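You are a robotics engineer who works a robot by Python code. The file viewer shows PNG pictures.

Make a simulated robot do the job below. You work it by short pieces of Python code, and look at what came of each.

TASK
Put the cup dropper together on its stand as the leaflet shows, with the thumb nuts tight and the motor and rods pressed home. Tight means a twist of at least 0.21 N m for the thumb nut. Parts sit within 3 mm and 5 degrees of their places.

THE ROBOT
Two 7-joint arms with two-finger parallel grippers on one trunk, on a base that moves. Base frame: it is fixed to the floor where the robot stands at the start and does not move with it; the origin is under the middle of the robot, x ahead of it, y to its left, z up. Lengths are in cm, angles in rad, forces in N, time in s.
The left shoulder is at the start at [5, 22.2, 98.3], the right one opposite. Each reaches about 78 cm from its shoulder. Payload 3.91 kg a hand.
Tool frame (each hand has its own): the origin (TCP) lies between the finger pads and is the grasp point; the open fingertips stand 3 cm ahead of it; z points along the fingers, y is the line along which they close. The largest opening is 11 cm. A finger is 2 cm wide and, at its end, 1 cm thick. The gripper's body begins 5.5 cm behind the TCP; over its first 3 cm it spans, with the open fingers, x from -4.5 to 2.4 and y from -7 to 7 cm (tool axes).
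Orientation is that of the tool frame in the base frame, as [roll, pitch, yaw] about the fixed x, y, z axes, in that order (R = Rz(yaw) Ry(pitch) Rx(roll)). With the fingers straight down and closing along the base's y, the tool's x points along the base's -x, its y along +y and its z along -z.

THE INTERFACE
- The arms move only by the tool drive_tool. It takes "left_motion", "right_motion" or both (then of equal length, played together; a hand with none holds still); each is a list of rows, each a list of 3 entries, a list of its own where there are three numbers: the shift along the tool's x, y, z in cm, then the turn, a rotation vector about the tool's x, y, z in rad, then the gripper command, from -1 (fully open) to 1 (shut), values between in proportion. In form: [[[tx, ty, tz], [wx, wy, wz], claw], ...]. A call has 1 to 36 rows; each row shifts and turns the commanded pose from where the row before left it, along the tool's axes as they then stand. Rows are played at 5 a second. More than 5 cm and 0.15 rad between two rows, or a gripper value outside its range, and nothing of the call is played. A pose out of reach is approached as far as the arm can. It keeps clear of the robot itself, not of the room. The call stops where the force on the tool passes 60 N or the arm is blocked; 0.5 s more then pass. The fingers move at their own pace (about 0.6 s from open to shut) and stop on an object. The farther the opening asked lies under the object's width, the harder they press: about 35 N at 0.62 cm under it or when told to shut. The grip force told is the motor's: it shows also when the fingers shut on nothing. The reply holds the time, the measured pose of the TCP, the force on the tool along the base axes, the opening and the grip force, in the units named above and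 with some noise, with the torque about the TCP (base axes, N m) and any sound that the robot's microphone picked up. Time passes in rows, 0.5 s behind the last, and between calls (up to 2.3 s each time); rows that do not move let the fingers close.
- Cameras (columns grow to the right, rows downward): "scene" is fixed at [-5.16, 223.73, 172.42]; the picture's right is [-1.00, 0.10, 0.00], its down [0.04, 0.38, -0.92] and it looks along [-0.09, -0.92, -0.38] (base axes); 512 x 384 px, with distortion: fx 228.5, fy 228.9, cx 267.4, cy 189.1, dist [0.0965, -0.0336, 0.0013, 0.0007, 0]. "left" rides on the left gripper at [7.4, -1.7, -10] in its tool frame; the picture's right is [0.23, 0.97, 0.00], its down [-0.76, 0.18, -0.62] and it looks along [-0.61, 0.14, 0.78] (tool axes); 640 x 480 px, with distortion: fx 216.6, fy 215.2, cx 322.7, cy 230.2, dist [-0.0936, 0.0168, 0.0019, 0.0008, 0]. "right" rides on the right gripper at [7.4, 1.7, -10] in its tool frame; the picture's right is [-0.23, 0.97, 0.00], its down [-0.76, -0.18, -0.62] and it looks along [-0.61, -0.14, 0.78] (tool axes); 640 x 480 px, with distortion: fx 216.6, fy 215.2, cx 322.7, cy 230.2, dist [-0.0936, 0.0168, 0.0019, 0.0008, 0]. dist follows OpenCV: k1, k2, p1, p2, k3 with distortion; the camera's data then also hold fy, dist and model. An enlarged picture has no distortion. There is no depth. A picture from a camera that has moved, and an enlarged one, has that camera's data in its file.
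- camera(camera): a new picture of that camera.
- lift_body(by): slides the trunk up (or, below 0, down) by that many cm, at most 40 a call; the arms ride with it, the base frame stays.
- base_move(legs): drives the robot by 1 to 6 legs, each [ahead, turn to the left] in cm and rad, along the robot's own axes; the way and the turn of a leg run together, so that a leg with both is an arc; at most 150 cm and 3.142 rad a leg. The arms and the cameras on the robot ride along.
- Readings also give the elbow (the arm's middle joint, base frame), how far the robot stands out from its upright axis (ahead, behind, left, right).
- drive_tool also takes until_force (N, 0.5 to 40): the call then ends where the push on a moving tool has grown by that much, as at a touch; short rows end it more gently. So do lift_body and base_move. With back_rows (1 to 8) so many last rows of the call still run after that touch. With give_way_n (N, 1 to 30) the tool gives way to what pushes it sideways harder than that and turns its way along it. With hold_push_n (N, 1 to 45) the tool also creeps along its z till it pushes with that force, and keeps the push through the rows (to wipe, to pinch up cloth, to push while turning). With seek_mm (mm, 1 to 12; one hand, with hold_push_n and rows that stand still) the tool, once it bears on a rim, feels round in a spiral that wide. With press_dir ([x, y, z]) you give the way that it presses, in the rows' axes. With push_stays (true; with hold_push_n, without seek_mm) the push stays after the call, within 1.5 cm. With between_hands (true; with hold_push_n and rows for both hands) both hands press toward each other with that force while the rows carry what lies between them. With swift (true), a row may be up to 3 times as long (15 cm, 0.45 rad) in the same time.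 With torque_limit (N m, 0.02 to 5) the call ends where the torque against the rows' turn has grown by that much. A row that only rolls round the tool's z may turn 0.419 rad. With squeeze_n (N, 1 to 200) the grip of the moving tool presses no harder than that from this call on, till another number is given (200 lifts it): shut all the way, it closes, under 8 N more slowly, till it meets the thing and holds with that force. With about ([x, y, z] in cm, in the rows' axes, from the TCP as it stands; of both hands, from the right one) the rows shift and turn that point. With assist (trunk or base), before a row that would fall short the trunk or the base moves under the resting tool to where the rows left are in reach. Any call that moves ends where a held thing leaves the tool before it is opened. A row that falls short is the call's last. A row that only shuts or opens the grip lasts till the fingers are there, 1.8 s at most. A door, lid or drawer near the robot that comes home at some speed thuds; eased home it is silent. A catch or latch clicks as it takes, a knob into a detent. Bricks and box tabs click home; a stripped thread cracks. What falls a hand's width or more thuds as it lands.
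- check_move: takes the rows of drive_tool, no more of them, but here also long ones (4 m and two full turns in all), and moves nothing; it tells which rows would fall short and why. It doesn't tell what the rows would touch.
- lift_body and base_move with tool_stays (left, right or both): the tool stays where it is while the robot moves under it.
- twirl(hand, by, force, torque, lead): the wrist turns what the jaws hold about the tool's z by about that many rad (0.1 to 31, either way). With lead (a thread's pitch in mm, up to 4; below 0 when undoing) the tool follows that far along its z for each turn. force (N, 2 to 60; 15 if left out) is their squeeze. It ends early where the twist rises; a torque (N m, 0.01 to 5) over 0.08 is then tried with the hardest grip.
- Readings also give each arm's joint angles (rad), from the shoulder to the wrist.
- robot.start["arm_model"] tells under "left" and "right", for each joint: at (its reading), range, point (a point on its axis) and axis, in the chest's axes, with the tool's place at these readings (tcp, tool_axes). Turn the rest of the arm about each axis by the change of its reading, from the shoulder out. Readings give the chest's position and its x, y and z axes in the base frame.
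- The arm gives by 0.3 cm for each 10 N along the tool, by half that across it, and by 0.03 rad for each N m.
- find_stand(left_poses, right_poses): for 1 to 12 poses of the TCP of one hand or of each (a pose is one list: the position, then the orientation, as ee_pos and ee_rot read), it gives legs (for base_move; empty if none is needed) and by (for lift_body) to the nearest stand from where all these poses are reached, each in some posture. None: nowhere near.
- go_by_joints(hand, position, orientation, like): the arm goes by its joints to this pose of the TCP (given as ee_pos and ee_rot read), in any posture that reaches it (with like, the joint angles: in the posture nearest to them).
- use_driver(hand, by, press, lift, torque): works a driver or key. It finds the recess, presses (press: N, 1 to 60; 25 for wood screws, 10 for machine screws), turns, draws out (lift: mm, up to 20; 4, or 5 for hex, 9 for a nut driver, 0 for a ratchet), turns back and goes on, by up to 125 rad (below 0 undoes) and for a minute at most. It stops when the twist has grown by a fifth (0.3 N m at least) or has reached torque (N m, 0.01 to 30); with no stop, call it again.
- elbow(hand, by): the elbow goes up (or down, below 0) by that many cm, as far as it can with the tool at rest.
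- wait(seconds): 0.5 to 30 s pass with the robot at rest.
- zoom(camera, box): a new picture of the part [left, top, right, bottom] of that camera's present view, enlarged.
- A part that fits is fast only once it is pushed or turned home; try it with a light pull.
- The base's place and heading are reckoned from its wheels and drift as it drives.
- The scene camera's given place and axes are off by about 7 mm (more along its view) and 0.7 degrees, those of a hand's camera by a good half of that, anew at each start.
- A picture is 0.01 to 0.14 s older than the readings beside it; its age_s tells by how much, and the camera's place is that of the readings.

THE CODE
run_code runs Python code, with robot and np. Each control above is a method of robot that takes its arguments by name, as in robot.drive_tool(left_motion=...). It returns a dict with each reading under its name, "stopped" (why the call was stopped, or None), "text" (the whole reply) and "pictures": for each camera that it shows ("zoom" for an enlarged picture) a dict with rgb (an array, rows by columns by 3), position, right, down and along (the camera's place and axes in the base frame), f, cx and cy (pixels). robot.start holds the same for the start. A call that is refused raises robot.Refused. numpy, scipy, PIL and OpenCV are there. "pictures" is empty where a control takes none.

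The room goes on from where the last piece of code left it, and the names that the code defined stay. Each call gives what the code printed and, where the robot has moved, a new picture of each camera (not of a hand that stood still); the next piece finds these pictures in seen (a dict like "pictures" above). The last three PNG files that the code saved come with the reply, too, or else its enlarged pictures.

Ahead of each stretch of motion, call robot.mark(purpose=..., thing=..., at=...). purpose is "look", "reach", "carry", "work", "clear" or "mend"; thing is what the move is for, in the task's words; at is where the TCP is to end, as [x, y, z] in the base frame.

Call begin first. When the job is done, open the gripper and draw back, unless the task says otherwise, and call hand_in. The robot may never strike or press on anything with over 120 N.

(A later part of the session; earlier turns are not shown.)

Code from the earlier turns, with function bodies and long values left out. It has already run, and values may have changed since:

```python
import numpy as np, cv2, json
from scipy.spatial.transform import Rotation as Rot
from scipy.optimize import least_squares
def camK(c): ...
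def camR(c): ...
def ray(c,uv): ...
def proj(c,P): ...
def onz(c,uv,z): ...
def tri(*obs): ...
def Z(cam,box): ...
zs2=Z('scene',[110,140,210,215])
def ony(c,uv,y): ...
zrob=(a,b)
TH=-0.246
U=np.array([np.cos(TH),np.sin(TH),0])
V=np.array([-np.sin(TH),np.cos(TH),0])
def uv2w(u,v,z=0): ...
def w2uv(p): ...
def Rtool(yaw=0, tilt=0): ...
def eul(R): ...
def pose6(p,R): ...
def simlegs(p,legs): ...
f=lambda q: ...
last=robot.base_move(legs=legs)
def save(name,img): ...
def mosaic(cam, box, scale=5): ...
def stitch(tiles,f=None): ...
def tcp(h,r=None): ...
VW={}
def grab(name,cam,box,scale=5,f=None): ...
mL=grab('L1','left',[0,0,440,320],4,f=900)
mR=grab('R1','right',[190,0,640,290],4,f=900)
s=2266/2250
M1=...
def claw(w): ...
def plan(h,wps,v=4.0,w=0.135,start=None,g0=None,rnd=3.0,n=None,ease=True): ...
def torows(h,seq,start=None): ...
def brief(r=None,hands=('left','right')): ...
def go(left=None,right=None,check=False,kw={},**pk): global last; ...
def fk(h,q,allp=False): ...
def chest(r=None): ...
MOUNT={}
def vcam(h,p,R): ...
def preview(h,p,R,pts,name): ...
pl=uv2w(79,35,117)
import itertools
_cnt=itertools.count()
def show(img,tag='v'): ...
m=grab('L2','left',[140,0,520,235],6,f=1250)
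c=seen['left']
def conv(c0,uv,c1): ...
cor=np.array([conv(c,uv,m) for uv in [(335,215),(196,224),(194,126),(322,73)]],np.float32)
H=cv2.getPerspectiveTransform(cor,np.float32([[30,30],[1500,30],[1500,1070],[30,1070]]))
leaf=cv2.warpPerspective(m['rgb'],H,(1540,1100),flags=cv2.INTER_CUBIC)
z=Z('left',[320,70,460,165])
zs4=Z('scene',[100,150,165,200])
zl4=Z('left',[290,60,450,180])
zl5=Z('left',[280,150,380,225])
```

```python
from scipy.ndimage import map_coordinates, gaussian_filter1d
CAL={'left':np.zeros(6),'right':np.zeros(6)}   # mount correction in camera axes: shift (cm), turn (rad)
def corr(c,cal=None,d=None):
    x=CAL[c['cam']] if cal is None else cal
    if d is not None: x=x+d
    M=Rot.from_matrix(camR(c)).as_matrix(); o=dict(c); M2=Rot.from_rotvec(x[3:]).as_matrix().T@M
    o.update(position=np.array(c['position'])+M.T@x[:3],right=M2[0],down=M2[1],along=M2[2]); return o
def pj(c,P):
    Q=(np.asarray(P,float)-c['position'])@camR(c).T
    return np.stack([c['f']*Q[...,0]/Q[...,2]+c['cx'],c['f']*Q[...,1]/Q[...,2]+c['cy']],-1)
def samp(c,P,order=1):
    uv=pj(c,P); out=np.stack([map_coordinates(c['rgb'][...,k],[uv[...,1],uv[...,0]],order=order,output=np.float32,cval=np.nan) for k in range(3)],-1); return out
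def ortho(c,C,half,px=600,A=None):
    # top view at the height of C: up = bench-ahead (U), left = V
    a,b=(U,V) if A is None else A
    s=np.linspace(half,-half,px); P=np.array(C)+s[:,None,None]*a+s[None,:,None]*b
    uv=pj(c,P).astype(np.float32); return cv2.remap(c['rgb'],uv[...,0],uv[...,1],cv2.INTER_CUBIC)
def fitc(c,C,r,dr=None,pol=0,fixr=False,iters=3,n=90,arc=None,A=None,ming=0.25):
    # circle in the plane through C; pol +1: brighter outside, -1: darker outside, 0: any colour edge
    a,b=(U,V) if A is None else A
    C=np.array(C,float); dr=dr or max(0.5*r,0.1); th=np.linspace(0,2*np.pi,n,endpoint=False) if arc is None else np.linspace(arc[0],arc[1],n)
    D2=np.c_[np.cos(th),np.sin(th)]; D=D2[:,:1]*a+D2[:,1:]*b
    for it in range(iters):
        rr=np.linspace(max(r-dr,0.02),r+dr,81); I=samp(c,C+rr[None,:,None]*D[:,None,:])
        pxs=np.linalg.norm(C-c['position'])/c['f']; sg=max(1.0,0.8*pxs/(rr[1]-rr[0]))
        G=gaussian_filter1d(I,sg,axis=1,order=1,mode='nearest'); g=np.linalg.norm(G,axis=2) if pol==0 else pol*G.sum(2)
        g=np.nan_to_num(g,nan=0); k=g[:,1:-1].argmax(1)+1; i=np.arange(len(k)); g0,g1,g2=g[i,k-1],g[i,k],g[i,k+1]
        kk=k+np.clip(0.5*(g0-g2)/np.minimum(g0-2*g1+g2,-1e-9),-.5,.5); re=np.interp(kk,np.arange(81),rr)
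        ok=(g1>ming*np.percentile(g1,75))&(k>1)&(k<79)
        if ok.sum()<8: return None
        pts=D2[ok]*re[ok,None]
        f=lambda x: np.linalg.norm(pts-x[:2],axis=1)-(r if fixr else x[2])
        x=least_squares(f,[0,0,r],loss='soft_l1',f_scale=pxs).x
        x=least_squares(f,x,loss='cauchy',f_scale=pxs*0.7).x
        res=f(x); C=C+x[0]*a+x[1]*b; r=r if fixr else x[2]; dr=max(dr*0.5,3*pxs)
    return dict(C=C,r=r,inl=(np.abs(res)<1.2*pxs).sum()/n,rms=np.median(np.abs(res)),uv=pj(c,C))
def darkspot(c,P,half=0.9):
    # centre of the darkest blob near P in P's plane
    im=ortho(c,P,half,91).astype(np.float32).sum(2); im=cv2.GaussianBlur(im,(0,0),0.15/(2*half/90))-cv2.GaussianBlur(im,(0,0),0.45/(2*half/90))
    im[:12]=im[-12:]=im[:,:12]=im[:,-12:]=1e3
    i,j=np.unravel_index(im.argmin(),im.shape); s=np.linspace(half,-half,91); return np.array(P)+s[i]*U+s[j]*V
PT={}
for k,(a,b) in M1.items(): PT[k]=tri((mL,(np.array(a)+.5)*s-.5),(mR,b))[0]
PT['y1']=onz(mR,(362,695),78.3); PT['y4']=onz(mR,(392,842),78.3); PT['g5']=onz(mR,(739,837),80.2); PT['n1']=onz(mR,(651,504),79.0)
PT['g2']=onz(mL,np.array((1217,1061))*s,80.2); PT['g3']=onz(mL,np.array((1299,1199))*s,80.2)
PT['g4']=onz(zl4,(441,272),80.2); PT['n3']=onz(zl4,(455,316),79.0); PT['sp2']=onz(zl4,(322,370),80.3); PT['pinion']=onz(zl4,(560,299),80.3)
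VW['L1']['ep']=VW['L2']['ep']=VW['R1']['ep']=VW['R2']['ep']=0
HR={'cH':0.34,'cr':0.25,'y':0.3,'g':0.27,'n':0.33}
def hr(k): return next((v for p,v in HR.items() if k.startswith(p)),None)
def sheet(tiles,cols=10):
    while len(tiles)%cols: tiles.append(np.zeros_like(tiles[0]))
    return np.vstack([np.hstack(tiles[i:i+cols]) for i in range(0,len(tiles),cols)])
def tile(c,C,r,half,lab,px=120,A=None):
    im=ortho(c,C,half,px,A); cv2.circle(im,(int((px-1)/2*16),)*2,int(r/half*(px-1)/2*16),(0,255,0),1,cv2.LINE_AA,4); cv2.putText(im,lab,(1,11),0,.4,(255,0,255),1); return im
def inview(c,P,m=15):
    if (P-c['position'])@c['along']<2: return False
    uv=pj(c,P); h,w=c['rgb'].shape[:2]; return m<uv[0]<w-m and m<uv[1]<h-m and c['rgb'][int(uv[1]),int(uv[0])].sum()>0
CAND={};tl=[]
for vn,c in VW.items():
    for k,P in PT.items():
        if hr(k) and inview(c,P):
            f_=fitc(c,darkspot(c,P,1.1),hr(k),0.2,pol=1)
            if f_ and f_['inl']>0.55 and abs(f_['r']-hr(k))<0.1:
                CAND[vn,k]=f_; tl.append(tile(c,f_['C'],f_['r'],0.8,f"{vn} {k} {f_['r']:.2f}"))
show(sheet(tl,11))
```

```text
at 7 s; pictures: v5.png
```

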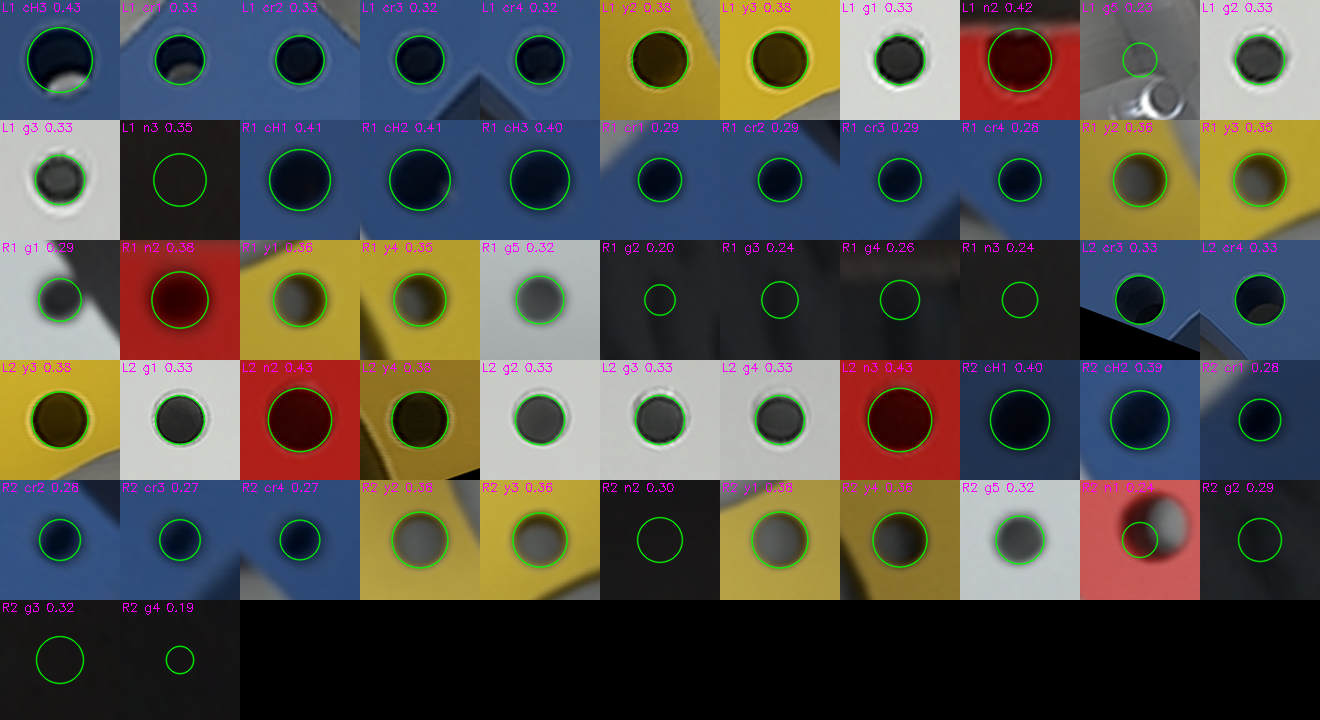

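```python
HR={'cH':0.42,'cr':0.31,'y':0.37,'g':0.33,'n':0.42}
OBS={}
def contrast(c,C,r):
    th=np.linspace(0,6.28,24,endpoint=False); D=np.cos(th)[:,None]*U+np.sin(th)[:,None]*V
    a=samp(c,C+D*r*0.7).sum(1); b=samp(c,C+D*r*1.45).sum(1); return np.nanmedian(b-a), np.nanmedian(b)
def harvest(vn,keys=None,half=1.1,showit=False,skip=()):
    c0=VW[vn]; c=corr(c0); tl=[]
    for k,P in PT.items():
        if (keys is None or k in keys) and k not in skip and hr(k) and inview(c,P):
            best=None
            for P0 in (darkspot(c,P,half),P):
                f_=fitc(c,P0,hr(k),0.22,pol=1)
                if f_ and f_['inl']>0.6 and abs(f_['r']-hr(k))<0.06:
                    ct=contrast(c,f_['C'],f_['r'])
                    if ct[0]>35 and ct[1]>120 and (best is None or f_['inl']>best['inl']): best=f_
            if best: OBS[vn,k]=(best['uv'],0.7); tl.append(tile(c,best['C'],best['r'],0.8,f"{vn} {k}",90))
    return tl
tl=sum([harvest(v) for v in VW],[])
OBS.pop(('L1','g5'),None)
for k in ['pinA','pinB','pinC','pinD','pinF','stud1']:
    OBS['L1',k]=((np.array(M1[k][0])+.5)*s-.5,2.0); OBS['R1',k]=(np.array(M1[k][1],float),2.0)
DV={}
def grp(k): return next((p for p in ['cH','cr','y','g','n'] if k.startswith(p)),None)
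def BA(verbose=True,sp=0.04,sr=0.001):
    keys=sorted({k for v,k in OBS}); vs=sorted({v for v,k in OBS}); gs=['c','y','g','n']
    ki={k:i for i,k in enumerate(keys)}
    x0=np.r_[CAL['left'],CAL['right'],np.concatenate([DV.get(v,np.zeros(6)) for v in vs]),np.concatenate([PT[k] for k in keys])]
    byv={v:[k for vv,k in OBS if vv==v] for v in vs}
    def un(x): return {'left':x[:6],'right':x[6:12]},x[12:12+6*len(vs)].reshape(-1,6),x[12+6*len(vs):].reshape(-1,3)
    def f(x,det=False):
        cal,dv,P=un(x); r=[];D={}
        for i,v in enumerate(vs):
            c=corr(VW[v],cal[VW[v]['cam']],dv[i]); ks=byv[v]
            e=pj(c,P[[ki[k] for k in ks]])-np.array([OBS[v,k][0] for k in ks]); D[v]=dict(zip(ks,e))
            r.append((e/np.array([OBS[v,k][1] for k in ks])[:,None]).ravel()); r.append(dv[i]/np.r_[[sp]*3,[sr]*3])
        if det: return D
        for h in cal: r.append(cal[h]/np.r_[[.3]*3,[.006]*3])
        for g in gs:
            z=np.array([P[ki[k],2] for k in keys if k[0]==g and grp(k)])
            if len(z)>1: r.append((z-z.mean())/0.02)
        r.append((P-x0[12+6*len(vs):].reshape(-1,3)).ravel()/5)
        return np.concatenate(r)
    s_=least_squares(f,x0,loss='soft_l1',f_scale=2,x_scale='jac'); cal,dv,P=un(s_.x)
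    CAL.update({h:cal[h].copy() for h in cal}); DV.update(zip(vs,dv)); PT.update(zip(keys,P))
    sd=np.sqrt(np.diag(np.linalg.inv(s_.jac.T@s_.jac)))
    if verbose:
        print('cal L',np.round(CAL['left'],4),'sd',sd[:6].round(4)); print('cal R',np.round(CAL['right'],4),'sd',sd[6:12].round(4))
        for v,e in f(s_.x,True).items():
            n={k:np.linalg.norm(x) for k,x in e.items()}; print(v,len(n),'med %.2f'%np.median(list(n.values())),{k:round(x,1) for k,x in n.items() if x>2},'dv',(DV[v]*[1,1,1,100,100,100]).round(2))
BA()
for k,P in PT.items(): print(k,w2uv(P).round(2))
show(sheet(tl,14))
```

```text
cal L [ 0.363 -0.188  0.814  0.    -0.002  0.005] sd [0.173 0.183 0.143 0.002 0.003 0.002]
cal R [ 0.161  0.015  0.676 -0.006 -0.001 -0.002] sd [0.197 0.156 0.185 0.003 0.002 0.003]
L1 19 med 0.16 {} dv [ 0.05  0.01 -0.03  0.06  0.03  0.02]
L2 11 med 0.12 {} dv [-0.04 -0.01  0.04 -0.06 -0.04 -0.  ]
R1 20 med 0.10 {} dv [ 0.01 -0.02  0.    0.05  0.02 -0.05]
R2 11 med 0.08 {} dv [-0.01  0.02  0.01 -0.07 -0.02  0.05]
pinA [63.31 20.34 90.71]
pinB [64.46 16.85 91.99]
pinC [64.43 23.84 91.98]
pinD [71.05 26.01 92.04]
pinF [71.13 14.67 91.96]
stud1 [64.41 28.63 94.75]
cH1 [82.69 41.8  78.59]
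cH2 [82.61 58.44 78.59]
cH3 [97.06 50.19 78.59]
cr1 [83.76 46.41 78.59]
cr2 [83.72 53.83 78.59]
cr3 [91.15 53.87 78.59]
cr4 [91.19 46.46 78.59]
y2 [69.1  -6.68 76.86]
y3 [76.16 -8.99 76.87]
g1 [85.18 31.18 78.93]
n2 [110.19  31.04  77.77]
sp1 [87.46 11.29 80.33]
motor [88.31  3.4  85.42]
rod1 [88.38 -2.29 93.  ]
studbase1 [64.02 28.39 90.78]
y1 [ 66.79 -13.75  76.87]
y4 [ 73.85 -16.06  76.87]
g5 [77.14  2.66 78.93]
n1 [61.84  2.91 79.  ]
g2 [93.39 30.08 78.93]
g3 [102.9   35.05  78.94]
g4 [110.21  38.19  78.93]
n3 [116.07  38.79  77.77]
sp2 [115.42  29.55  80.3 ]
pinion [112.76  45.27  80.3 ]
at 7 s; pictures: v6.png
```

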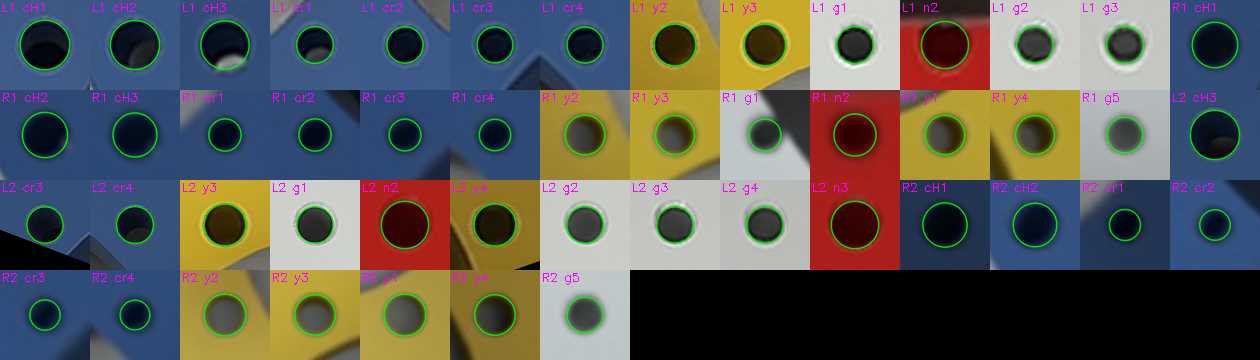

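```python
def mount(h):
    sy=-1 if h=='left' else 1
    c=robot.start['pictures'][h]; p,R=tcp(h,robot.start)
    return np.array([7.4,1.7*sy,-10.]),MQ[h]
# nominal axes from the mean of several readings
def nomQ(h):
    a=np.radians(13.2)*(1 if h=='left' else -1)
    return None
MQ={h:MOUNT[h][1] for h in MOUNT}
for h in ('left','right'):
    p,R=tcp(h); c=seen[h]; print(h,R.T@(c['position']-p),(camR(c)@R).round(4).tolist())
def toolcam(c,cal=None):
    # the same picture, with its camera placed in the tool frame
    h=c['cam']; t,Q=mount(h); o=dict(c); o.update(position=t,right=Q[0],down=Q[1],along=Q[2]); return corr(o,cal)
fa=Z('left',[180,150,260,210]); fb=Z('left',[370,185,450,245]); fa['cam']=fb['cam']='left'
fc=Z('right',[195,185,275,245]); fd=Z('right',[385,145,465,205]); fc['cam']=fd['cam']='right'
show(np.vstack([np.hstack([fa['rgb'],fb['rgb']]),np.hstack([fc['rgb'],fd['rgb']])]))
```

```text
left [  7.476  -1.686 -10.139] [[0.2277, 0.9737, 0.0], [-0.7606, 0.1779, -0.6244], [-0.608, 0.1422, 0.7812]]
right [  7.291   1.89  -10.117] [[-0.2278, 0.9737, -0.0018], [-0.7611, -0.1792, -0.6234], [-0.6073, -0.1407, 0.7819]]
at 7 s; pictures: v7.png
```

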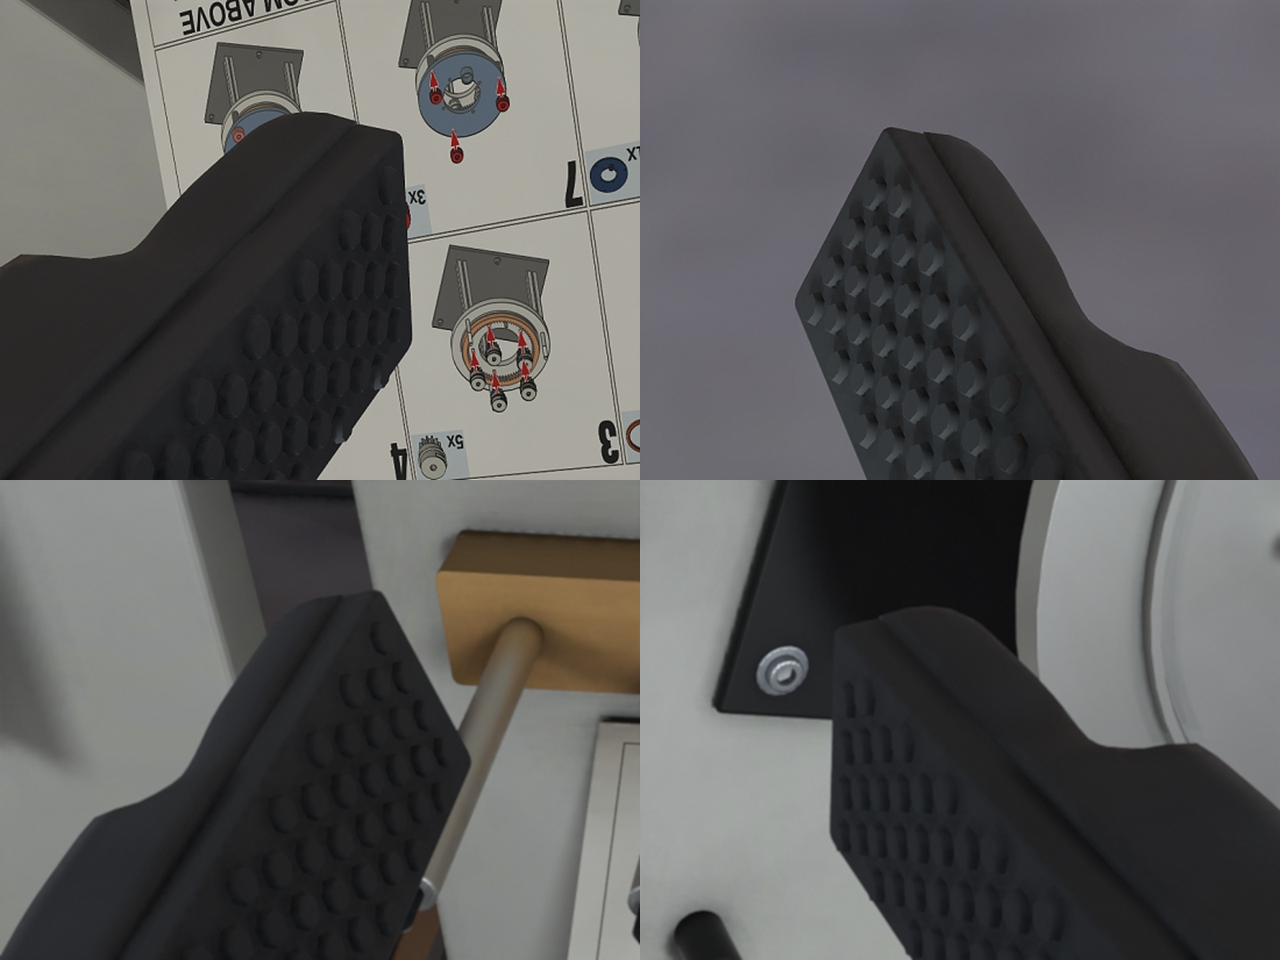

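```python
for i in range(3):
    r=robot.camera(camera='left'); print(r.keys() if i==0 else '', r.get('time'), r.get('left_ee_pos'), r.get('left_ee_rot'), r['pictures']['left']['position'], r['pictures']['left']['along']*100)
FP={'left':[(fa,(402,131),-1,1),(fa,(411,338),-1,-1),(fb,(886-640,127),1,1),(fb,(795-640,303),1,-1)],
    'right':[(fc,(380,590-480),-1,1),(fc,(471,763-480),-1,-1),(fd,(835-640,629-480),1,1),(fd,(831-640,837-480),1,-1)]}
for h in FP:
    for cal in (np.zeros(6),CAL[h]):
        print(h,[ony(toolcam(c,cal),uv,sy*5.5).round(2) for c,uv,sy,sx in FP[h]])
```

```text
dict_keys(['stopped', 'text', 'taken', 'pictures']) None None None [ 76.09  22.25 121.27] [ 72.5  -60.83 -32.31]
 None None None [ 76.09  22.25 121.27] [ 72.5  -60.83 -32.31]
 None None None [ 76.09  22.25 121.27] [ 72.5  -60.83 -32.31]
left [array([ 2.22, -5.5 ,  0.8 ]), array([ 0.56, -5.5 ,  0.8 ]), array([1.16, 5.5 , 3.11]), array([-0.87,  5.5 ,  3.06])]
left [array([ 1.4 , -5.5 ,  2.77]), array([-0.44, -5.5 ,  2.75]), array([1.24, 5.5 , 3.09]), array([-0.68,  5.5 ,  3.06])]
right [array([ 1.39, -5.5 ,  3.12]), array([-0.59, -5.5 ,  3.08]), array([2.04, 5.5 , 1.62]), array([0.29, 5.5 , 1.6 ])]
right [array([ 0.84, -5.5 ,  3.62]), array([-1.14, -5.5 ,  3.57]), array([1.56, 5.5 , 2.04]), array([-0.18,  5.5 ,  2.01])]
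at 7 s; pictures: none, as the robot has not moved
```

```python
sy_={'left':-1,'right':1}
Q0=np.array([[0.2281,0.9736,0.0],[-0.7609,0.1783,-0.6239],[-0.6075,0.1423,0.7815]])
MQ={'left':Rot.from_matrix(Q0).as_matrix(),'right':Rot.from_matrix(Q0*np.array([[-1,1,-1],[1,-1,1],[1,-1,1]])).as_matrix()}
FG=np.array([0.95,0.03,0.0]); MT=np.array([7.37,1.7,-10.02])
def mount(h): return MT*np.array([1,sy_[h],1]),MQ[h]
def BA(verbose=True,sp=0.04,sr=0.001,fs=1.0):
    global FG
    keys=sorted({k for v,k in OBS}); vs=sorted({v for v,k in OBS}); gs=['c','y','g','n']
    ki={k:i for i,k in enumerate(keys)}; nv=len(vs)
    x0=np.r_[CAL['left'],CAL['right'],FG,np.concatenate([DV.get(v,np.zeros(6)) for v in vs]),np.concatenate([PT[k] for k in keys])]
    byv={v:[k for vv,k in OBS if vv==v] for v in vs}
    def un(x): return {'left':x[:6],'right':x[6:12]},x[12:15],x[15:15+6*nv].reshape(-1,6),x[15+6*nv:].reshape(-1,3)
    def f(x,det=False):
        cal,fg,dv,P=un(x); r=[];D={}
        for i,v in enumerate(vs):
            c=corr(VW[v],cal[VW[v]['cam']],dv[i]); ks=byv[v]
            e=pj(c,P[[ki[k] for k in ks]])-np.array([OBS[v,k][0] for k in ks]); D[v]=dict(zip(ks,e))
            r.append((e/np.array([OBS[v,k][1] for k in ks])[:,None]).ravel()*2); r.append(dv[i]/np.r_[[sp]*3,[sr]*3])
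        for h in FP:
            e=np.array([pj(toolcam(c,cal[h]),[sx*fg[0],sy*(5.5+fg[1]),3+fg[2]])-uv for c,uv,sy,sx in FP[h]]); r.append(e.ravel()/4*fs)
            if det and verbose: print(h,'finger res',e.round(1).tolist())
        if det: return D
        r.append((fg-[0.97,0.03,0])/[.05,.05,.05])
        for h in cal: r.append(cal[h]/np.r_[.3,.3,.7,[.006]*3])
        for g in gs:
            z=np.array([P[ki[k],2] for k in keys if k[0]==g and grp(k)])
            if len(z)>1: r.append((z-z.mean())/0.01)
        r.append((P-un(x0)[3]).ravel()/5)
        return np.concatenate(r)
    s_=least_squares(f,x0,loss='soft_l1',f_scale=2,x_scale='jac'); cal,FG,dv,P=un(s_.x)
    CAL.update({h:cal[h].copy() for h in cal}); DV.update(zip(vs,dv)); PT.update(zip(keys,P))
    sd=np.sqrt(np.diag(np.linalg.inv(s_.jac.T@s_.jac)))
    if verbose:
        print('cost',round(s_.cost,1),'FG',FG); print('cal L',CAL['left']*[1,1,1,100,100,100],'sd',sd[:6]*[1,1,1,100,100,100]); print('cal R',CAL['right']*[1,1,1,100,100,100],'sd',sd[6:12]*[1,1,1,100,100,100])
        for v,e in f(s_.x,True).items():
            n={k:np.linalg.norm(x) for k,x in e.items()}; print(v,len(n),'med %.2f'%np.median(list(n.values())),{k:round(x,1) for k,x in n.items() if x>2},'dv',(DV[v]*[1,1,1,100,100,100]).round(2))
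BA(sp=0.005,sr=0.0001); BA()
for k in ['pinA','pinB','pinC','stud1','cH1','y1','g1','n2']: print(k,w2uv(PT[k]).round(2))
```

```text
cost 78.2 FG [0.969 0.082 0.263]
cal L [ 0.463 -0.165  1.038 -0.342 -0.79   0.589] sd [0.02  0.041 0.027 0.091 0.081 0.048]
cal R [-0.038 -0.034  0.813 -0.92  -0.284  0.244] sd [0.024 0.047 0.044 0.078 0.076 0.062]
left finger res [[1.3, 5.7], [3.7, 7.7], [1.8, -0.1], [0.8, -1.1]]
right finger res [[-4.5, 3.4], [-1.4, 1.3], [-1.3, -0.9], [-2.1, -0.3]]
L1 19 med 0.43 {} dv [ 0.    0.   -0.01  0.   -0.    0.  ]
L2 11 med 0.28 {} dv [-0.01 -0.01  0.   -0.    0.   -0.  ]
R1 20 med 0.29 {} dv [ 0.01 -0.   -0.    0.01  0.08 -0.01]
R2 11 med 0.18 {} dv [-0.01  0.    0.   -0.01 -0.05  0.01]
cost 15.3 FG [0.959 0.042 0.019]
cal L [ 0.399  0.044  0.966  0.058 -0.31   0.587] sd [0.03  0.04  0.089 0.158 0.157 0.12 ]
cal R [-0.065  0.158  0.724 -0.604 -0.195  0.03 ] sd [0.028 0.043 0.094 0.159 0.14  0.128]
left finger res [[-0.4, 2.2], [1.1, 4.6], [0.1, -1.4], [-0.7, -2.5]]
right finger res [[-2.2, 1.2], [-0.1, -0.8], [0.7, -0.4], [-0.4, -0.2]]
L1 19 med 0.11 {} dv [ 0.04  0.   -0.1   0.05  0.    0.03]
L2 11 med 0.05 {} dv [-0.03 -0.04  0.05 -0.02 -0.02  0.02]
R1 20 med 0.14 {} dv [ 0.08 -0.    0.01  0.02  0.05 -0.04]
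R2 11 med 0.09 {} dv [-0.04  0.01  0.01 -0.04 -0.04  0.05]
pinA [63.5  20.23 90.57]
pinB [64.64 16.72 91.87]
pinC [64.63 23.76 91.84]
stud1 [64.62 28.59 94.62]
cH1 [83.05 41.82 78.38]
y1 [ 66.93 -14.02  76.7 ]
g1 [85.53 31.11 78.75]
n2 [110.71  30.93  77.58]
at 7 s; pictures: none, as the robot has not moved
```

```python
def CV(v): return corr(VW[v],None,DV.get(v))
def fit3(views,C,r,dr,pol=0,zs=None,**kw):
    # circle seen in several views: centre by triangulation
    C=np.array(C,float)
    for it in range(3):
        F=[(CV(v),fitc(CV(v),C,r,dr,pol,**kw)) for v in views]; F=[(c,f) for c,f in F if f]
        if len(F)>1: C,res=tri(*[(c,f['uv']) for c,f in F])
        else: C=F[0][1]['C'];res=0
        r=np.mean([f['r'] for c,f in F]); dr=max(dr*.6,0.12)
    return C,r,res,[round(f['inl'],2) for c,f in F],[round(f['r'],3) for c,f in F]
for k in HR: HR[k]*=1.03
SC=np.mean([PT[k] for k in ['pinB','pinC','pinD','pinF']],0)
q=least_squares(lambda x:[np.linalg.norm(PT[k][:2]-x[:2])-x[2] for k in ['pinB','pinC','pinD','pinF']],[SC[0],SC[1],6]).x; print('pin circle',w2uv([q[0],q[1],0]),q[2])
SC=np.array([q[0],q[1],89.5])
ims=[ortho(CV(v),SC,13,520) for v in ['L1','R1']]
RC=onz(CV('L1'),(1748,524),78.3); print(w2uv(RC))
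ims2=[ortho(CV(v),RC,13,520) for v in ['L1','R1']]
show(np.vstack([np.hstack(ims),np.hstack(ims2)]))
```

```text
pin circle [69.496 20.227  0.   ] 5.997878726333823
[64.166 48.896 78.3  ]
at 7 s; pictures: v8.png
```

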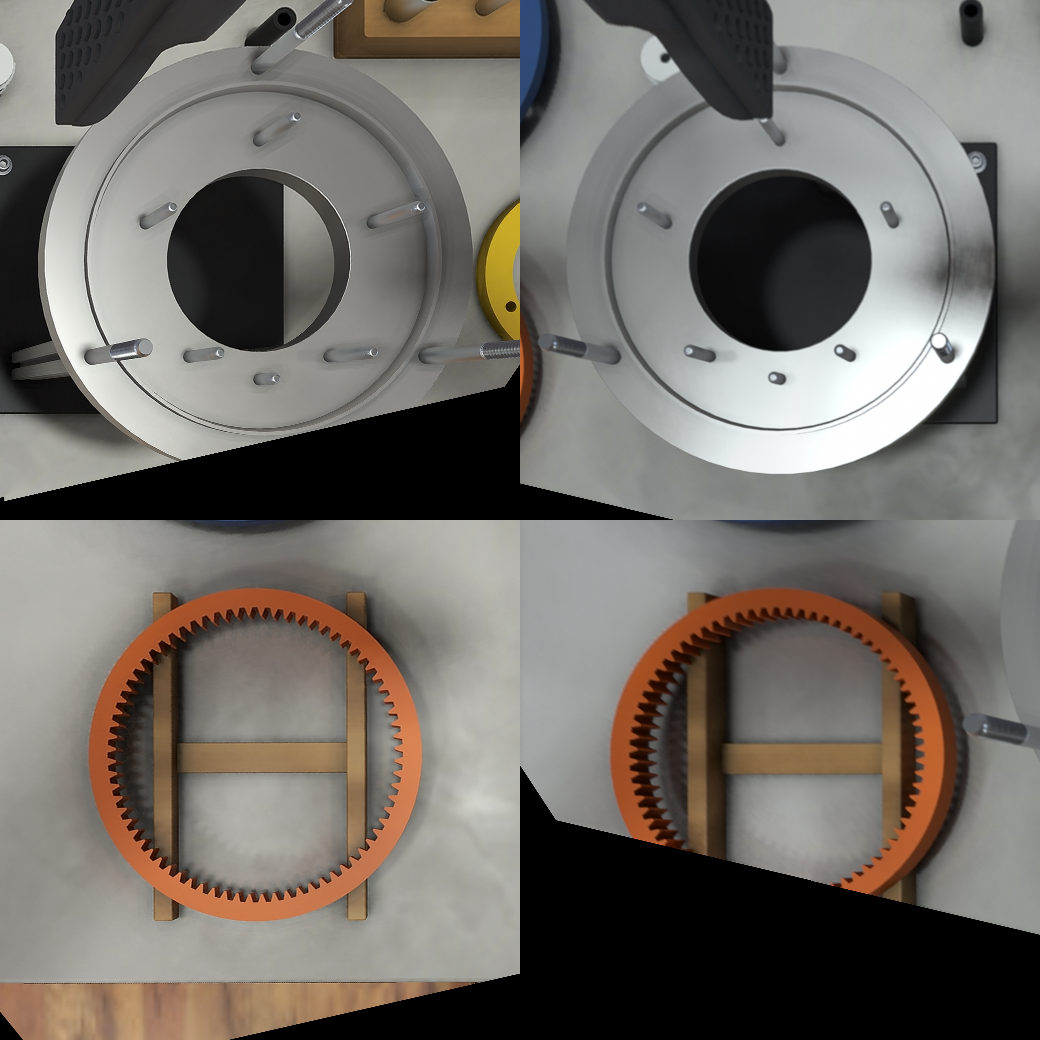

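```python
def pr(n,t): print(n,w2uv(t[0]).round(2),'r %.3f'%t[1],np.round(t[2],2),t[3],t[4])
t=fit3(['L1','R1','R2'],SC,4.55,0.3,pol=1); pr('stand hole',t); 
t=fit3(['L1','R1','R2'],SC,10.7,0.25); pr('stand outer',t)
t=fit3(['L1','R1'],uv2w(63.4,49.1,78.6),8.3,0.4); pr('ring outer',t); RC=t[0]; RR=t[1]
CC=np.mean([PT[k] for k in ['cH1','cH2','cH3']],0); print('cover centre',w2uv(CC),[np.linalg.norm(PT[k]-CC).round(3) for k in ['cH1','cH2','cH3','cr1','cr2','cr3','cr4']])
t=fit3(['L1','R1'],CC,10.7,0.4); pr('cover outer',t)
t=fit3(['L1','R1'],CC,4.5,0.3); pr('cover inner',t)
for k in ['g1','g2','g3','g5']:
    vs=[v for v in VW if (v,k) in OBS]; t=fit3(vs,PT[k],1.5,0.3,pol=-1); pr(k,t)
# radial profiles of the stand
def polar(c,C,r0,r1,nt=1440,nr=120,t0=0,t1=2*np.pi):
    th=np.linspace(t0,t1,nt,endpoint=False); rr=np.linspace(r0,r1,nr); D=np.cos(th)[:,None]*U+np.sin(th)[:,None]*V
    return np.nan_to_num(samp(c,C+rr[:,None,None]*D[None])).clip(0,255).astype(np.uint8)
pl_=polar(CV('L1'),RC,6.5,8.6); sig=pl_[38:48,:,0].astype(float).mean(0); F=np.abs(np.fft.rfft(sig)); print('teeth',F[40:120].argmax()+40)
show(np.vstack([pl_,polar(CV('L1'),SC,7.9,9.4,nr=150),polar(CV('R1'),SC,7.9,9.4,nr=150)]))
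```

```text
stand hole [69.49 20.25 89.45] r 4.579 [0.01 0.02 0.02] [np.float64(1.0), np.float64(1.0), np.float64(0.97)] [np.float64(4.593), np.float64(4.577), np.float64(4.567)]
stand outer [69.51 20.24 89.45] r 10.749 [0.01 0.03 0.02] [np.float64(0.53), np.float64(0.47), np.float64(0.61)] [np.float64(10.747), np.float64(10.739), np.float64(10.761)]
ring outer [63.98 49.11 78.1 ] r 8.274 [0.07 0.07] [np.float64(0.32), np.float64(0.2)] [np.float64(8.241), np.float64(8.307)]
cover centre [87.868 50.215 78.383] [np.float64(9.676), np.float64(9.673), np.float64(9.677), np.float64(5.291), np.float64(5.282), np.float64(5.289), np.float64(5.282)]
cover outer [87.87 50.21 78.37] r 10.754 [0. 0.] [np.float64(0.93), np.float64(0.97)] [np.float64(10.754), np.float64(10.755)]
cover inner [87.87 50.21 78.37] r 4.589 [0.01 0.01] [np.float64(0.92), np.float64(0.92)] [np.float64(4.589), np.float64(4.589)]
g1 [85.42 31.16 79.05] r 1.513 [0.02 0.01 0.03] [np.float64(0.96), np.float64(0.52), np.float64(1.0)] [np.float64(1.564), np.float64(1.409), np.float64(1.565)]
g2 [93.81 29.98 78.81] r 1.576 [0. 0.] [np.float64(0.96), np.float64(0.96)] [np.float64(1.577), np.float64(1.575)]
g3 [103.39  34.97  78.82] r 1.576 [0. 0.] [np.float64(0.96), np.float64(0.98)] [np.float64(1.578), np.float64(1.575)]
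g5 [77.37  2.44 78.88] r 1.582 [0.01 0.01] [np.float64(0.89), np.float64(0.98)] [np.float64(1.581), np.float64(1.583)]
teeth 69
at 7 s; pictures: v9.png
```

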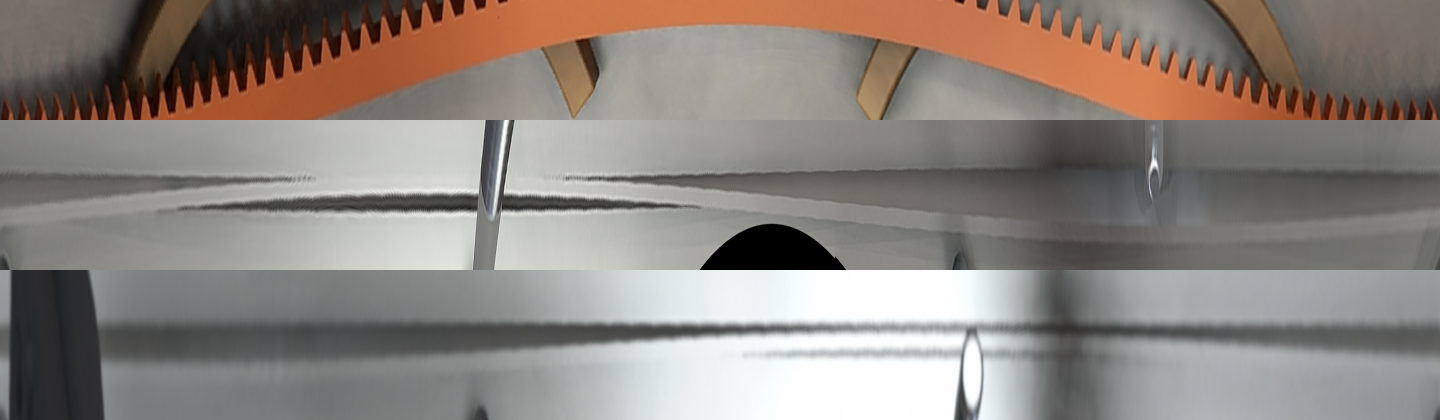

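```python
SC=uv2w(69.50,20.24,89.45)
c=CV('L1'); c2=CV('R1')
for z in [78.0,78.3,78.6,78.9]:
    C0=onz(c,pj(c,uv2w(65.45,49.1,78.3)),z); a=fitc(c,C0,8.3,0.3); b=fitc(c2,a['C'],a['r'],0.5,arc=(-0.2,1.8),fixr=True)
    print(z,w2uv(a['C']),a['r'],a['inl'],w2uv(b['C']),b['inl'])
# table height and cradle from corners
for n,a,b in [('plate far right corner',None,None),('cradle end',(1548,741),(1602,539)),('cover cradle',(1512,839),(1561,660)),('rack corner',(712,835),(831,971)),('empty cradle',(1481,1171),(1645,995))]:
    if a: P,res=tri((c,(np.array(a)+.5)*s-.5),(c2,b)); print(n,w2uv(P),res)
zl4['cam']=zl5['cam']='left'; zl4c=corr(zl4,None,DV['L2']); zl5c=corr(zl5,None,DV['L2'])
P,res=tri((zl4c,(136,69)),(c2,(1135,1004))); print('leaflet corner',w2uv(P),res)
show(np.hstack([ortho(c,uv2w(65.45,49.1,78.3),10,700),ortho(c2,uv2w(65.45,49.1,78.3),10,700)]))
```

```text
78.0 [65.453 49.194 78.   ] 8.407401247237305 1.0 [65.455 49.297 78.   ] 0.9888888888888889
78.3 [65.43  49.133 78.3  ] 8.345383749079938 1.0 [65.429 49.045 78.3  ] 0.9888888888888889
78.6 [65.407 49.071 78.6  ] 8.283366264174001 1.0 [65.403 48.792 78.6  ] 0.9888888888888889
78.9 [65.384 49.01  78.9  ] 8.221348770404562 1.0 [65.376 48.54  78.9  ] 0.9888888888888889
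cradle end [74.074 43.966 75.947] [0.118 0.118]
cover cradle [78.877 43.266 76.411] [0.033 0.033]
rack corner [87.47   5.298 76.283] [0.086 0.086]
empty cradle [92.257 44.669 86.037] [0.23 0.23]
leaflet corner [94.052 23.207 76.352] [0.073 0.073]
at 7 s; pictures: v10.png
```

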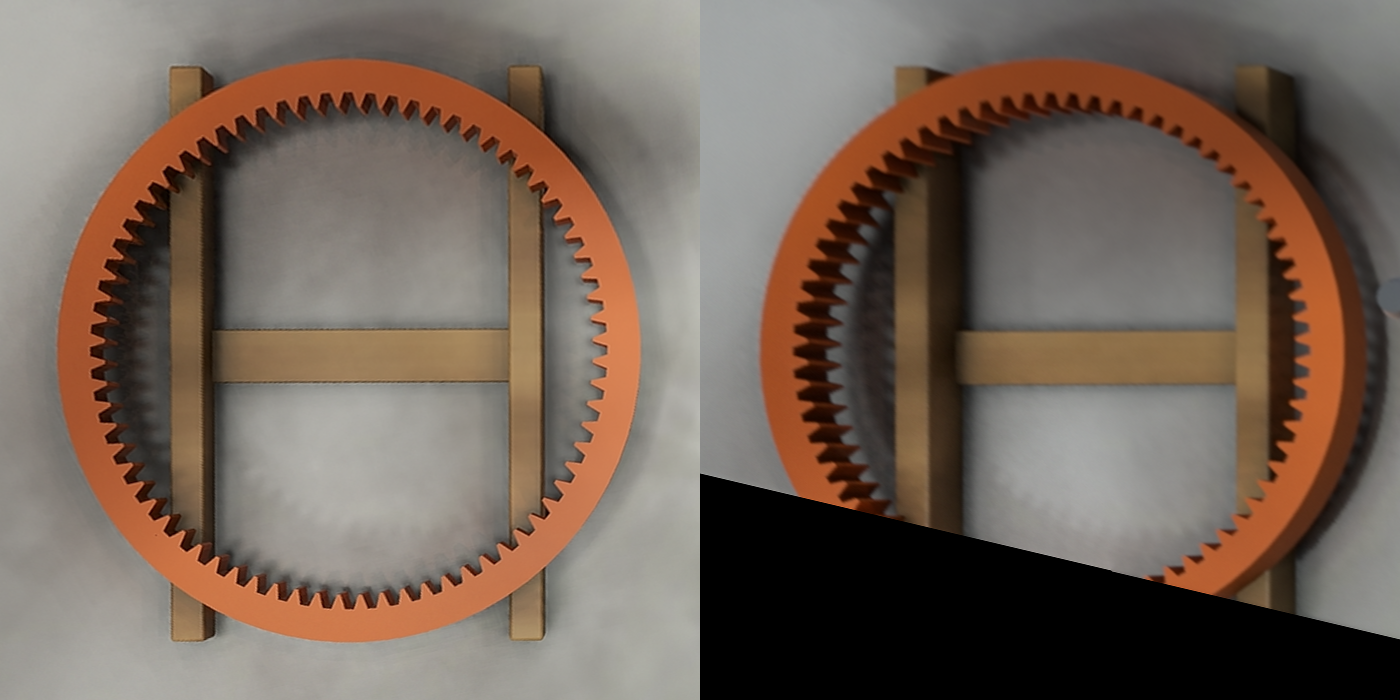

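```python
ZT=76.25
RC=uv2w(65.44,49.16,78.16)
def ang(a,r,z=0,C=None): C=SC if C is None else C; return np.array([C[0],C[1],z])+r*(np.cos(np.radians(a))*U+np.sin(np.radians(a))*V)
PT['sp2']=onz(zl4c,(322,370),ZT+2.8); PT['pinion']=onz(zl4c,(560,299),ZT+2.8)
PT['sp1']=tri((CV('L1'),(np.array(M1['sp1'][0])+.5)*s-.5),(CV('R1'),M1['sp1'][1]))[0]; print('sp1',w2uv(PT['sp1']))
for k in ['motor','rod1']: PT[k]=tri((CV('L1'),(np.array(M1[k][0])+.5)*s-.5),(CV('R1'),M1[k][1]))[0]; print(k,w2uv(PT[k]))
PT['sp2']=onz(zl4c,(322,370),PT['sp1'][2])
K=[(PT['n2'],(325,693)),(PT['n3'],(146,738)),(PT['g4'],(236,723)),(PT['g3'],(382,710)),(PT['g2'],(575,690)),(PT['g1'],(686,705)),(PT['sp2'],(242,656)),(PT['sp1'],(829,581)),(uv2w(94.05,23.2,76.35),(648,682)),(PT['stud1'],(982,476)),(ang(0,9.68,94.62),(836,413)),(PT['pinD'],(907,495)),(ang(0,6,91.87),(899,459))]
zs4['cam']='scene'
f=lambda x: np.r_[np.concatenate([pj(corr(zs4,x),P)-(np.array(uv)+.5)/2+.5 for P,uv in K]),x/np.r_[1,1,2,.015,.015,.015]*.5]
q=least_squares(f,np.zeros(6)); CAL['scene']=q.x; print(q.x,q.fun.round(1))
cs=corr(zs4); h2=lambda uv:(np.array(uv)+.5)/2-.5
PT['sp3']=onz(cs,h2((450,545)),PT['sp1'][2]); print('sp3',w2uv(PT['sp3']),'sp2',w2uv(PT['sp2']))
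P,res=tri((cs,h2((347,285))),(zl5c,(352,418))); print('leaflet TL',w2uv(P),res); LTL=P
P,res=tri((cs,h2((381,663))),(zl4c,(234,318))); print('foot back left',w2uv(P),res)
print('prop foot',w2uv(onz(cs,h2((478,616)),ZT+.2)),w2uv(onz(cs,h2((596,625)),ZT+.2)))
print('back edge',w2uv(onz(zl4c,(200,395),ZT)),w2uv(onz(zl4c,(630,315),ZT)))
zs2['cam']='scene'; print('leaflet TR ray',[w2uv(onz(corr(zs2),(201,91),LTL[2]))])
for k in ['pinion','n1','n2','n3','g1','g2','g3','g4','g5']: print(k,w2uv(PT[k]).round(1))
print('chest uv',w2uv(last['chest position']))
```

```text
sp1 [88.565 11.057 78.876]
motor [89.352  3.018 84.134]
rod1 [89.341 -2.75  91.931]
[-0.503 -0.055  0.328 -0.004  0.007 -0.01 ] [ 0.   0.2  0.5 -0.2  0.1  0.1 -0.4  0.4  0.2 -0.3 -0.3  0.5 -0.5 -0.1  0.  -0.2 -0.2 -0.5 -1.3 -0.5  0.8  0.8  1.1 -0.3 -0.1  0.  -0.3 -0.   0.1 -0.1  0.2
 -0.3]
sp3 [117.663   9.693  78.876] sp2 [117.749  29.105  78.876]
leaflet TL [109.161  23.089 102.333] [0.02 0.02]
foot back left [113.324  23.028  76.099] [0.042 0.042]
prop foot [111.738  15.586  76.45 ] [103.032  15.618  76.45 ]
back edge [121.099  17.541  76.25 ] [120.935  50.17   76.25 ]
leaflet TR ray [array([108.376, -18.44 , 102.333])]
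pinion [115.   45.2  79. ]
n1 [61.8  2.9 79. ]
n2 [110.7  30.9  77.6]
n3 [116.7  38.7  77.6]
g1 [85.5 31.1 78.8]
g2 [93.8 30.  78.8]
g3 [103.4  35.   78.8]
g4 [110.8  38.1  78.8]
g5 [77.4  2.4 78.8]
chest uv [28.653 19.257 98.26 ]
at 7 s; pictures: none, as the robot has not moved
```

```python
def ZS(box):
    z=Z('scene',box); z['cam']='scene'; return corr(z)
za=ZS([60,220,190,340]); zb=ZS([160,150,250,225]); zc=ZS([165,200,255,280]); zd=ZS([115,115,215,190])
show(np.vstack([np.hstack([za['rgb'],zb['rgb']]),np.hstack([zd['rgb'],zc['rgb']])]))
def onplane(c,uv,n,d):
    v=ray(c,uv); p=np.array(c['position'],float); return p+v*(d-p@n)/(v@n)
print('gusset back edge',[w2uv(onplane(cs,h2(uv),V,15.6)).round(1) for uv in [(478,616),(483,540),(487,472)]])
cl=dict(seen['left']); cl['cam']='left'; tc=toolcam(cl)
for uv in [(57,310),(525,358),(487,299),(122,247),(66,318),(60,288),(100,235)]:
    print(uv,[onplane(tc,uv,np.array([1.,0,0]),x).round(1) for x in (1.2,2.4)])
```

```text
gusset back edge [array([111.7,  15.6,  76.5]), array([110. ,  15.6,  82.1]), array([108.6,  15.6,  87. ])]
(57, 310) [array([ 1.2, -6.4, -6.9]), array([ 2.4, -5.3, -7.4])]
(525, 358) [array([ 1.2,  6.9, -6.9]), array([ 2.4,  5.2, -7.4])]
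(487, 299) [array([ 1.2,  6.9, -4.6]), array([ 2.4,  5.2, -5.6])]
(122, 247) [array([ 1.2, -6.4, -4.7]), array([ 2.4, -5.3, -5.7])]
(66, 318) [array([ 1.2, -6.1, -7.1]), array([ 2.4, -5. , -7.5])]
(60, 288) [array([ 1.2, -6.9, -6.4]), array([ 2.4, -5.7, -7. ])]
(100, 235) [array([ 1.2, -7.4, -4.3]), array([ 2.4, -6.1, -5.4])]
at 7 s; pictures: v11.png
```

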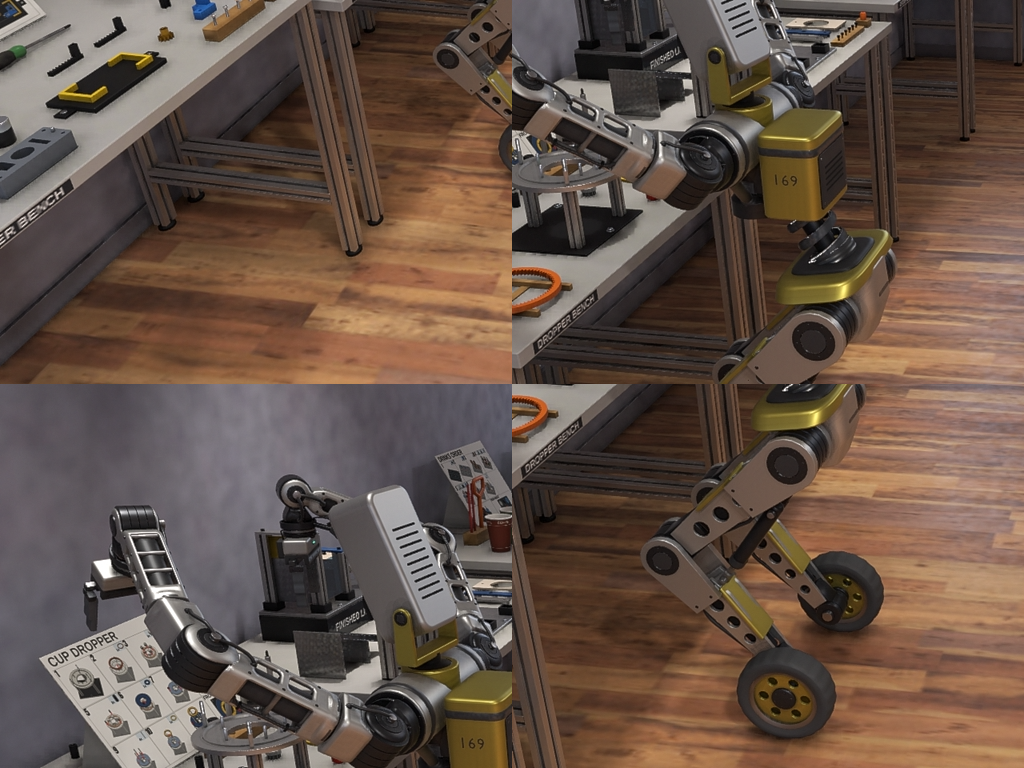

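```python
def inrob(c,x,y,h):
    R=Rot.from_euler('z',h).as_matrix(); o=dict(c)
    o['position']=R.T@(c['position']-np.array([x,y,0]))
    for k in ('right','down','along'): o[k]=R.T@c[k]
    return o
a,b=zrob; a['cam']=b['cam']='scene'
A_=inrob(corr(a),0,-.1,0); B_=inrob(corr(b),0,-.1,0); ZB=inrob(zb,32.47,11.72,-0.2464); ZC=inrob(zc,32.47,11.72,-0.2464); ZD=inrob(zd,32.47,11.72,-0.2464)
for n,o1,o2 in [('wheel',(B_,(279,312)),(ZC,(271,314))),('knee',(B_,(160,196)),(ZC,(151,174))),('hip',(B_,(293,89)),(ZC,(276,79))),('r wheel',(B_,(276,238)),(ZC,(313,234))),('pelvis',(B_,(250,56)),(ZB,(266,300))),('box',(A_,(237,293)),(ZB,(253,216))),('disc',(A_,(194,294)),(ZB,(224,210))),('head pivot',(A_,(200,156)),(ZB,(202,56))),('head top',(A_,(130,58)),(ZD,(333,128)))]:
    print(n,tri(o1,o2))
print('wall',[w2uv(onz(za,uv,0)).round(1) for uv in [(5,360),(130,250),(270,115)]])
print('legs',[w2uv(onz(za,uv,0)).round(1) for uv in [(375,222),(353,252),(192,195),(167,228)]])
print('front edge',[w2uv(onz(CV('L1'),np.array(uv)*s,ZT)).round(1) for uv in [(1650,72),(2180,255)]],'left edge',[w2uv(onz(CV('L1'),np.array(uv)*s,ZT)).round(1) for uv in [(2205,452),(1720,1322)]])
print('right edge',[w2uv(onz(CV('R1'),np.array(uv),ZT)).round(1) for uv in [(5,495),(400,1110)]])
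print('left table',w2uv(tri((CV('R1'),(1898,1277)),(corr(dict(seen['left'],cam='left')),(557,155)))[0]))
for v in (20,30,35,40):
  for rh in (0,-0.5):
    p=uv2w(117.7,9.7,79); d=np.radians(-80); R=Rtool(TH+d,np.radians(62))@np.diag([-1,-1,1.])
r=robot.find_stand(left_poses=[pose6(p-2*R[:,2],R)]); print(r['text'])
```

```text
wheel (array([-7.823, 18.652,  9.534]), array([0.097, 0.097]))
knee (array([17.274, 14.533, 38.916]), array([0.15, 0.15]))
hip (array([-11.784,  14.681,  64.033]), array([0.286, 0.286]))
r wheel (array([-7.942, -8.347, 10.27 ]), array([0.184, 0.184]))
pelvis (array([-3.025,  9.447, 69.032]), array([0.16, 0.16]))
box (array([-0.798,  6.557, 84.934]), array([0.214, 0.214]))
disc (array([ 8.64 , -1.343, 81.944]), array([0.062, 0.062]))
head pivot (array([  5.621,   6.755, 114.94 ]), array([0.106, 0.106]))
head top (array([ 18.567,   1.202, 132.558]), array([0.682, 0.682]))
wall [array([122.8, 115.9,   0. ]), array([120.7,  82.7,   0. ]), array([121.5,  23.7,   0. ])]
legs [array([59.4, 62.7,  0. ]), array([59.6, 73.6,  0. ]), array([119.5,  61.6,   0. ]), array([116.8,  74.1,   0. ])]
front edge [array([53.7, 42.5, 76.2]), array([53.6, 61.5, 76.2])] left edge [array([58.2, 66. , 76.2]), array([111.8,  65.9,  76.2])]
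right edge [array([ 55.9, -25.3,  76.2]), array([ 91.4, -25.5,  76.2])]
left table [122.236  70.674  84.019]
legs: None
by: None
at 7 s; pictures: scene
```

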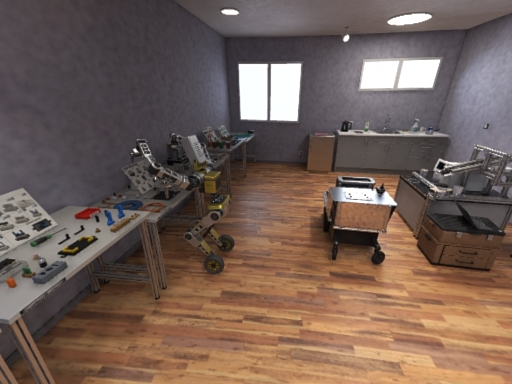

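```python
R_ring=Rtool(TH+np.radians(6),0)
pg=ang(96,7.66,80.6,RC)
robot.mark(purpose='reach',thing='ring gear',at=list(map(float,pg)))
go(left=[(pg+[0,0,14],R_ring,claw(3.2)),(pg+[0,0,5],R_ring,claw(3.2))],rnd=6)
def snap(name,cam,box,scale=4,f=900):
    m=grab(name,cam,box,scale,f); m['ep']=EP; return corr(m)
EP=0
def campose(c):
    # TCP pose that belongs to a (nominal) hand picture
    t,Q=mount(c['cam']); R=Rot.from_matrix(camR(c)).as_matrix().T@Q; return np.array(c['position'])-R@t,R
c=snap('L3','left',[20,0,470,290]); print(w2uv(campose(VW['L3'])[0]),w2uv(pg))
f_=fitc(c,RC,8.37,0.4); print(w2uv(f_['C']),f_['r'],f_['inl'])
show(cv2.resize(c['rgb'],None,fx=.5,fy=.5,interpolation=cv2.INTER_AREA))
```

```text
left pos [76.52 39.54 85.78] uv [64.59 56.98 85.78] rot [3.137 0.002 3.   ] F [-0.2, -0.2, -0.1] T [0.0, -0.02, -0.01] w 3.18 g 0.1
t 10.0 chest [32.47, 11.7, 98.28] stopped None ["left joints allow a turn about the tool's z of: [0.524, -5.411]"]
[64.53  56.965 85.699] [64.639 56.778 80.6  ]
[65.284 49.305 78.16 ] 8.32914445892262 0.8333333333333334
at 10 s; pictures: scene, left, v12.png
```

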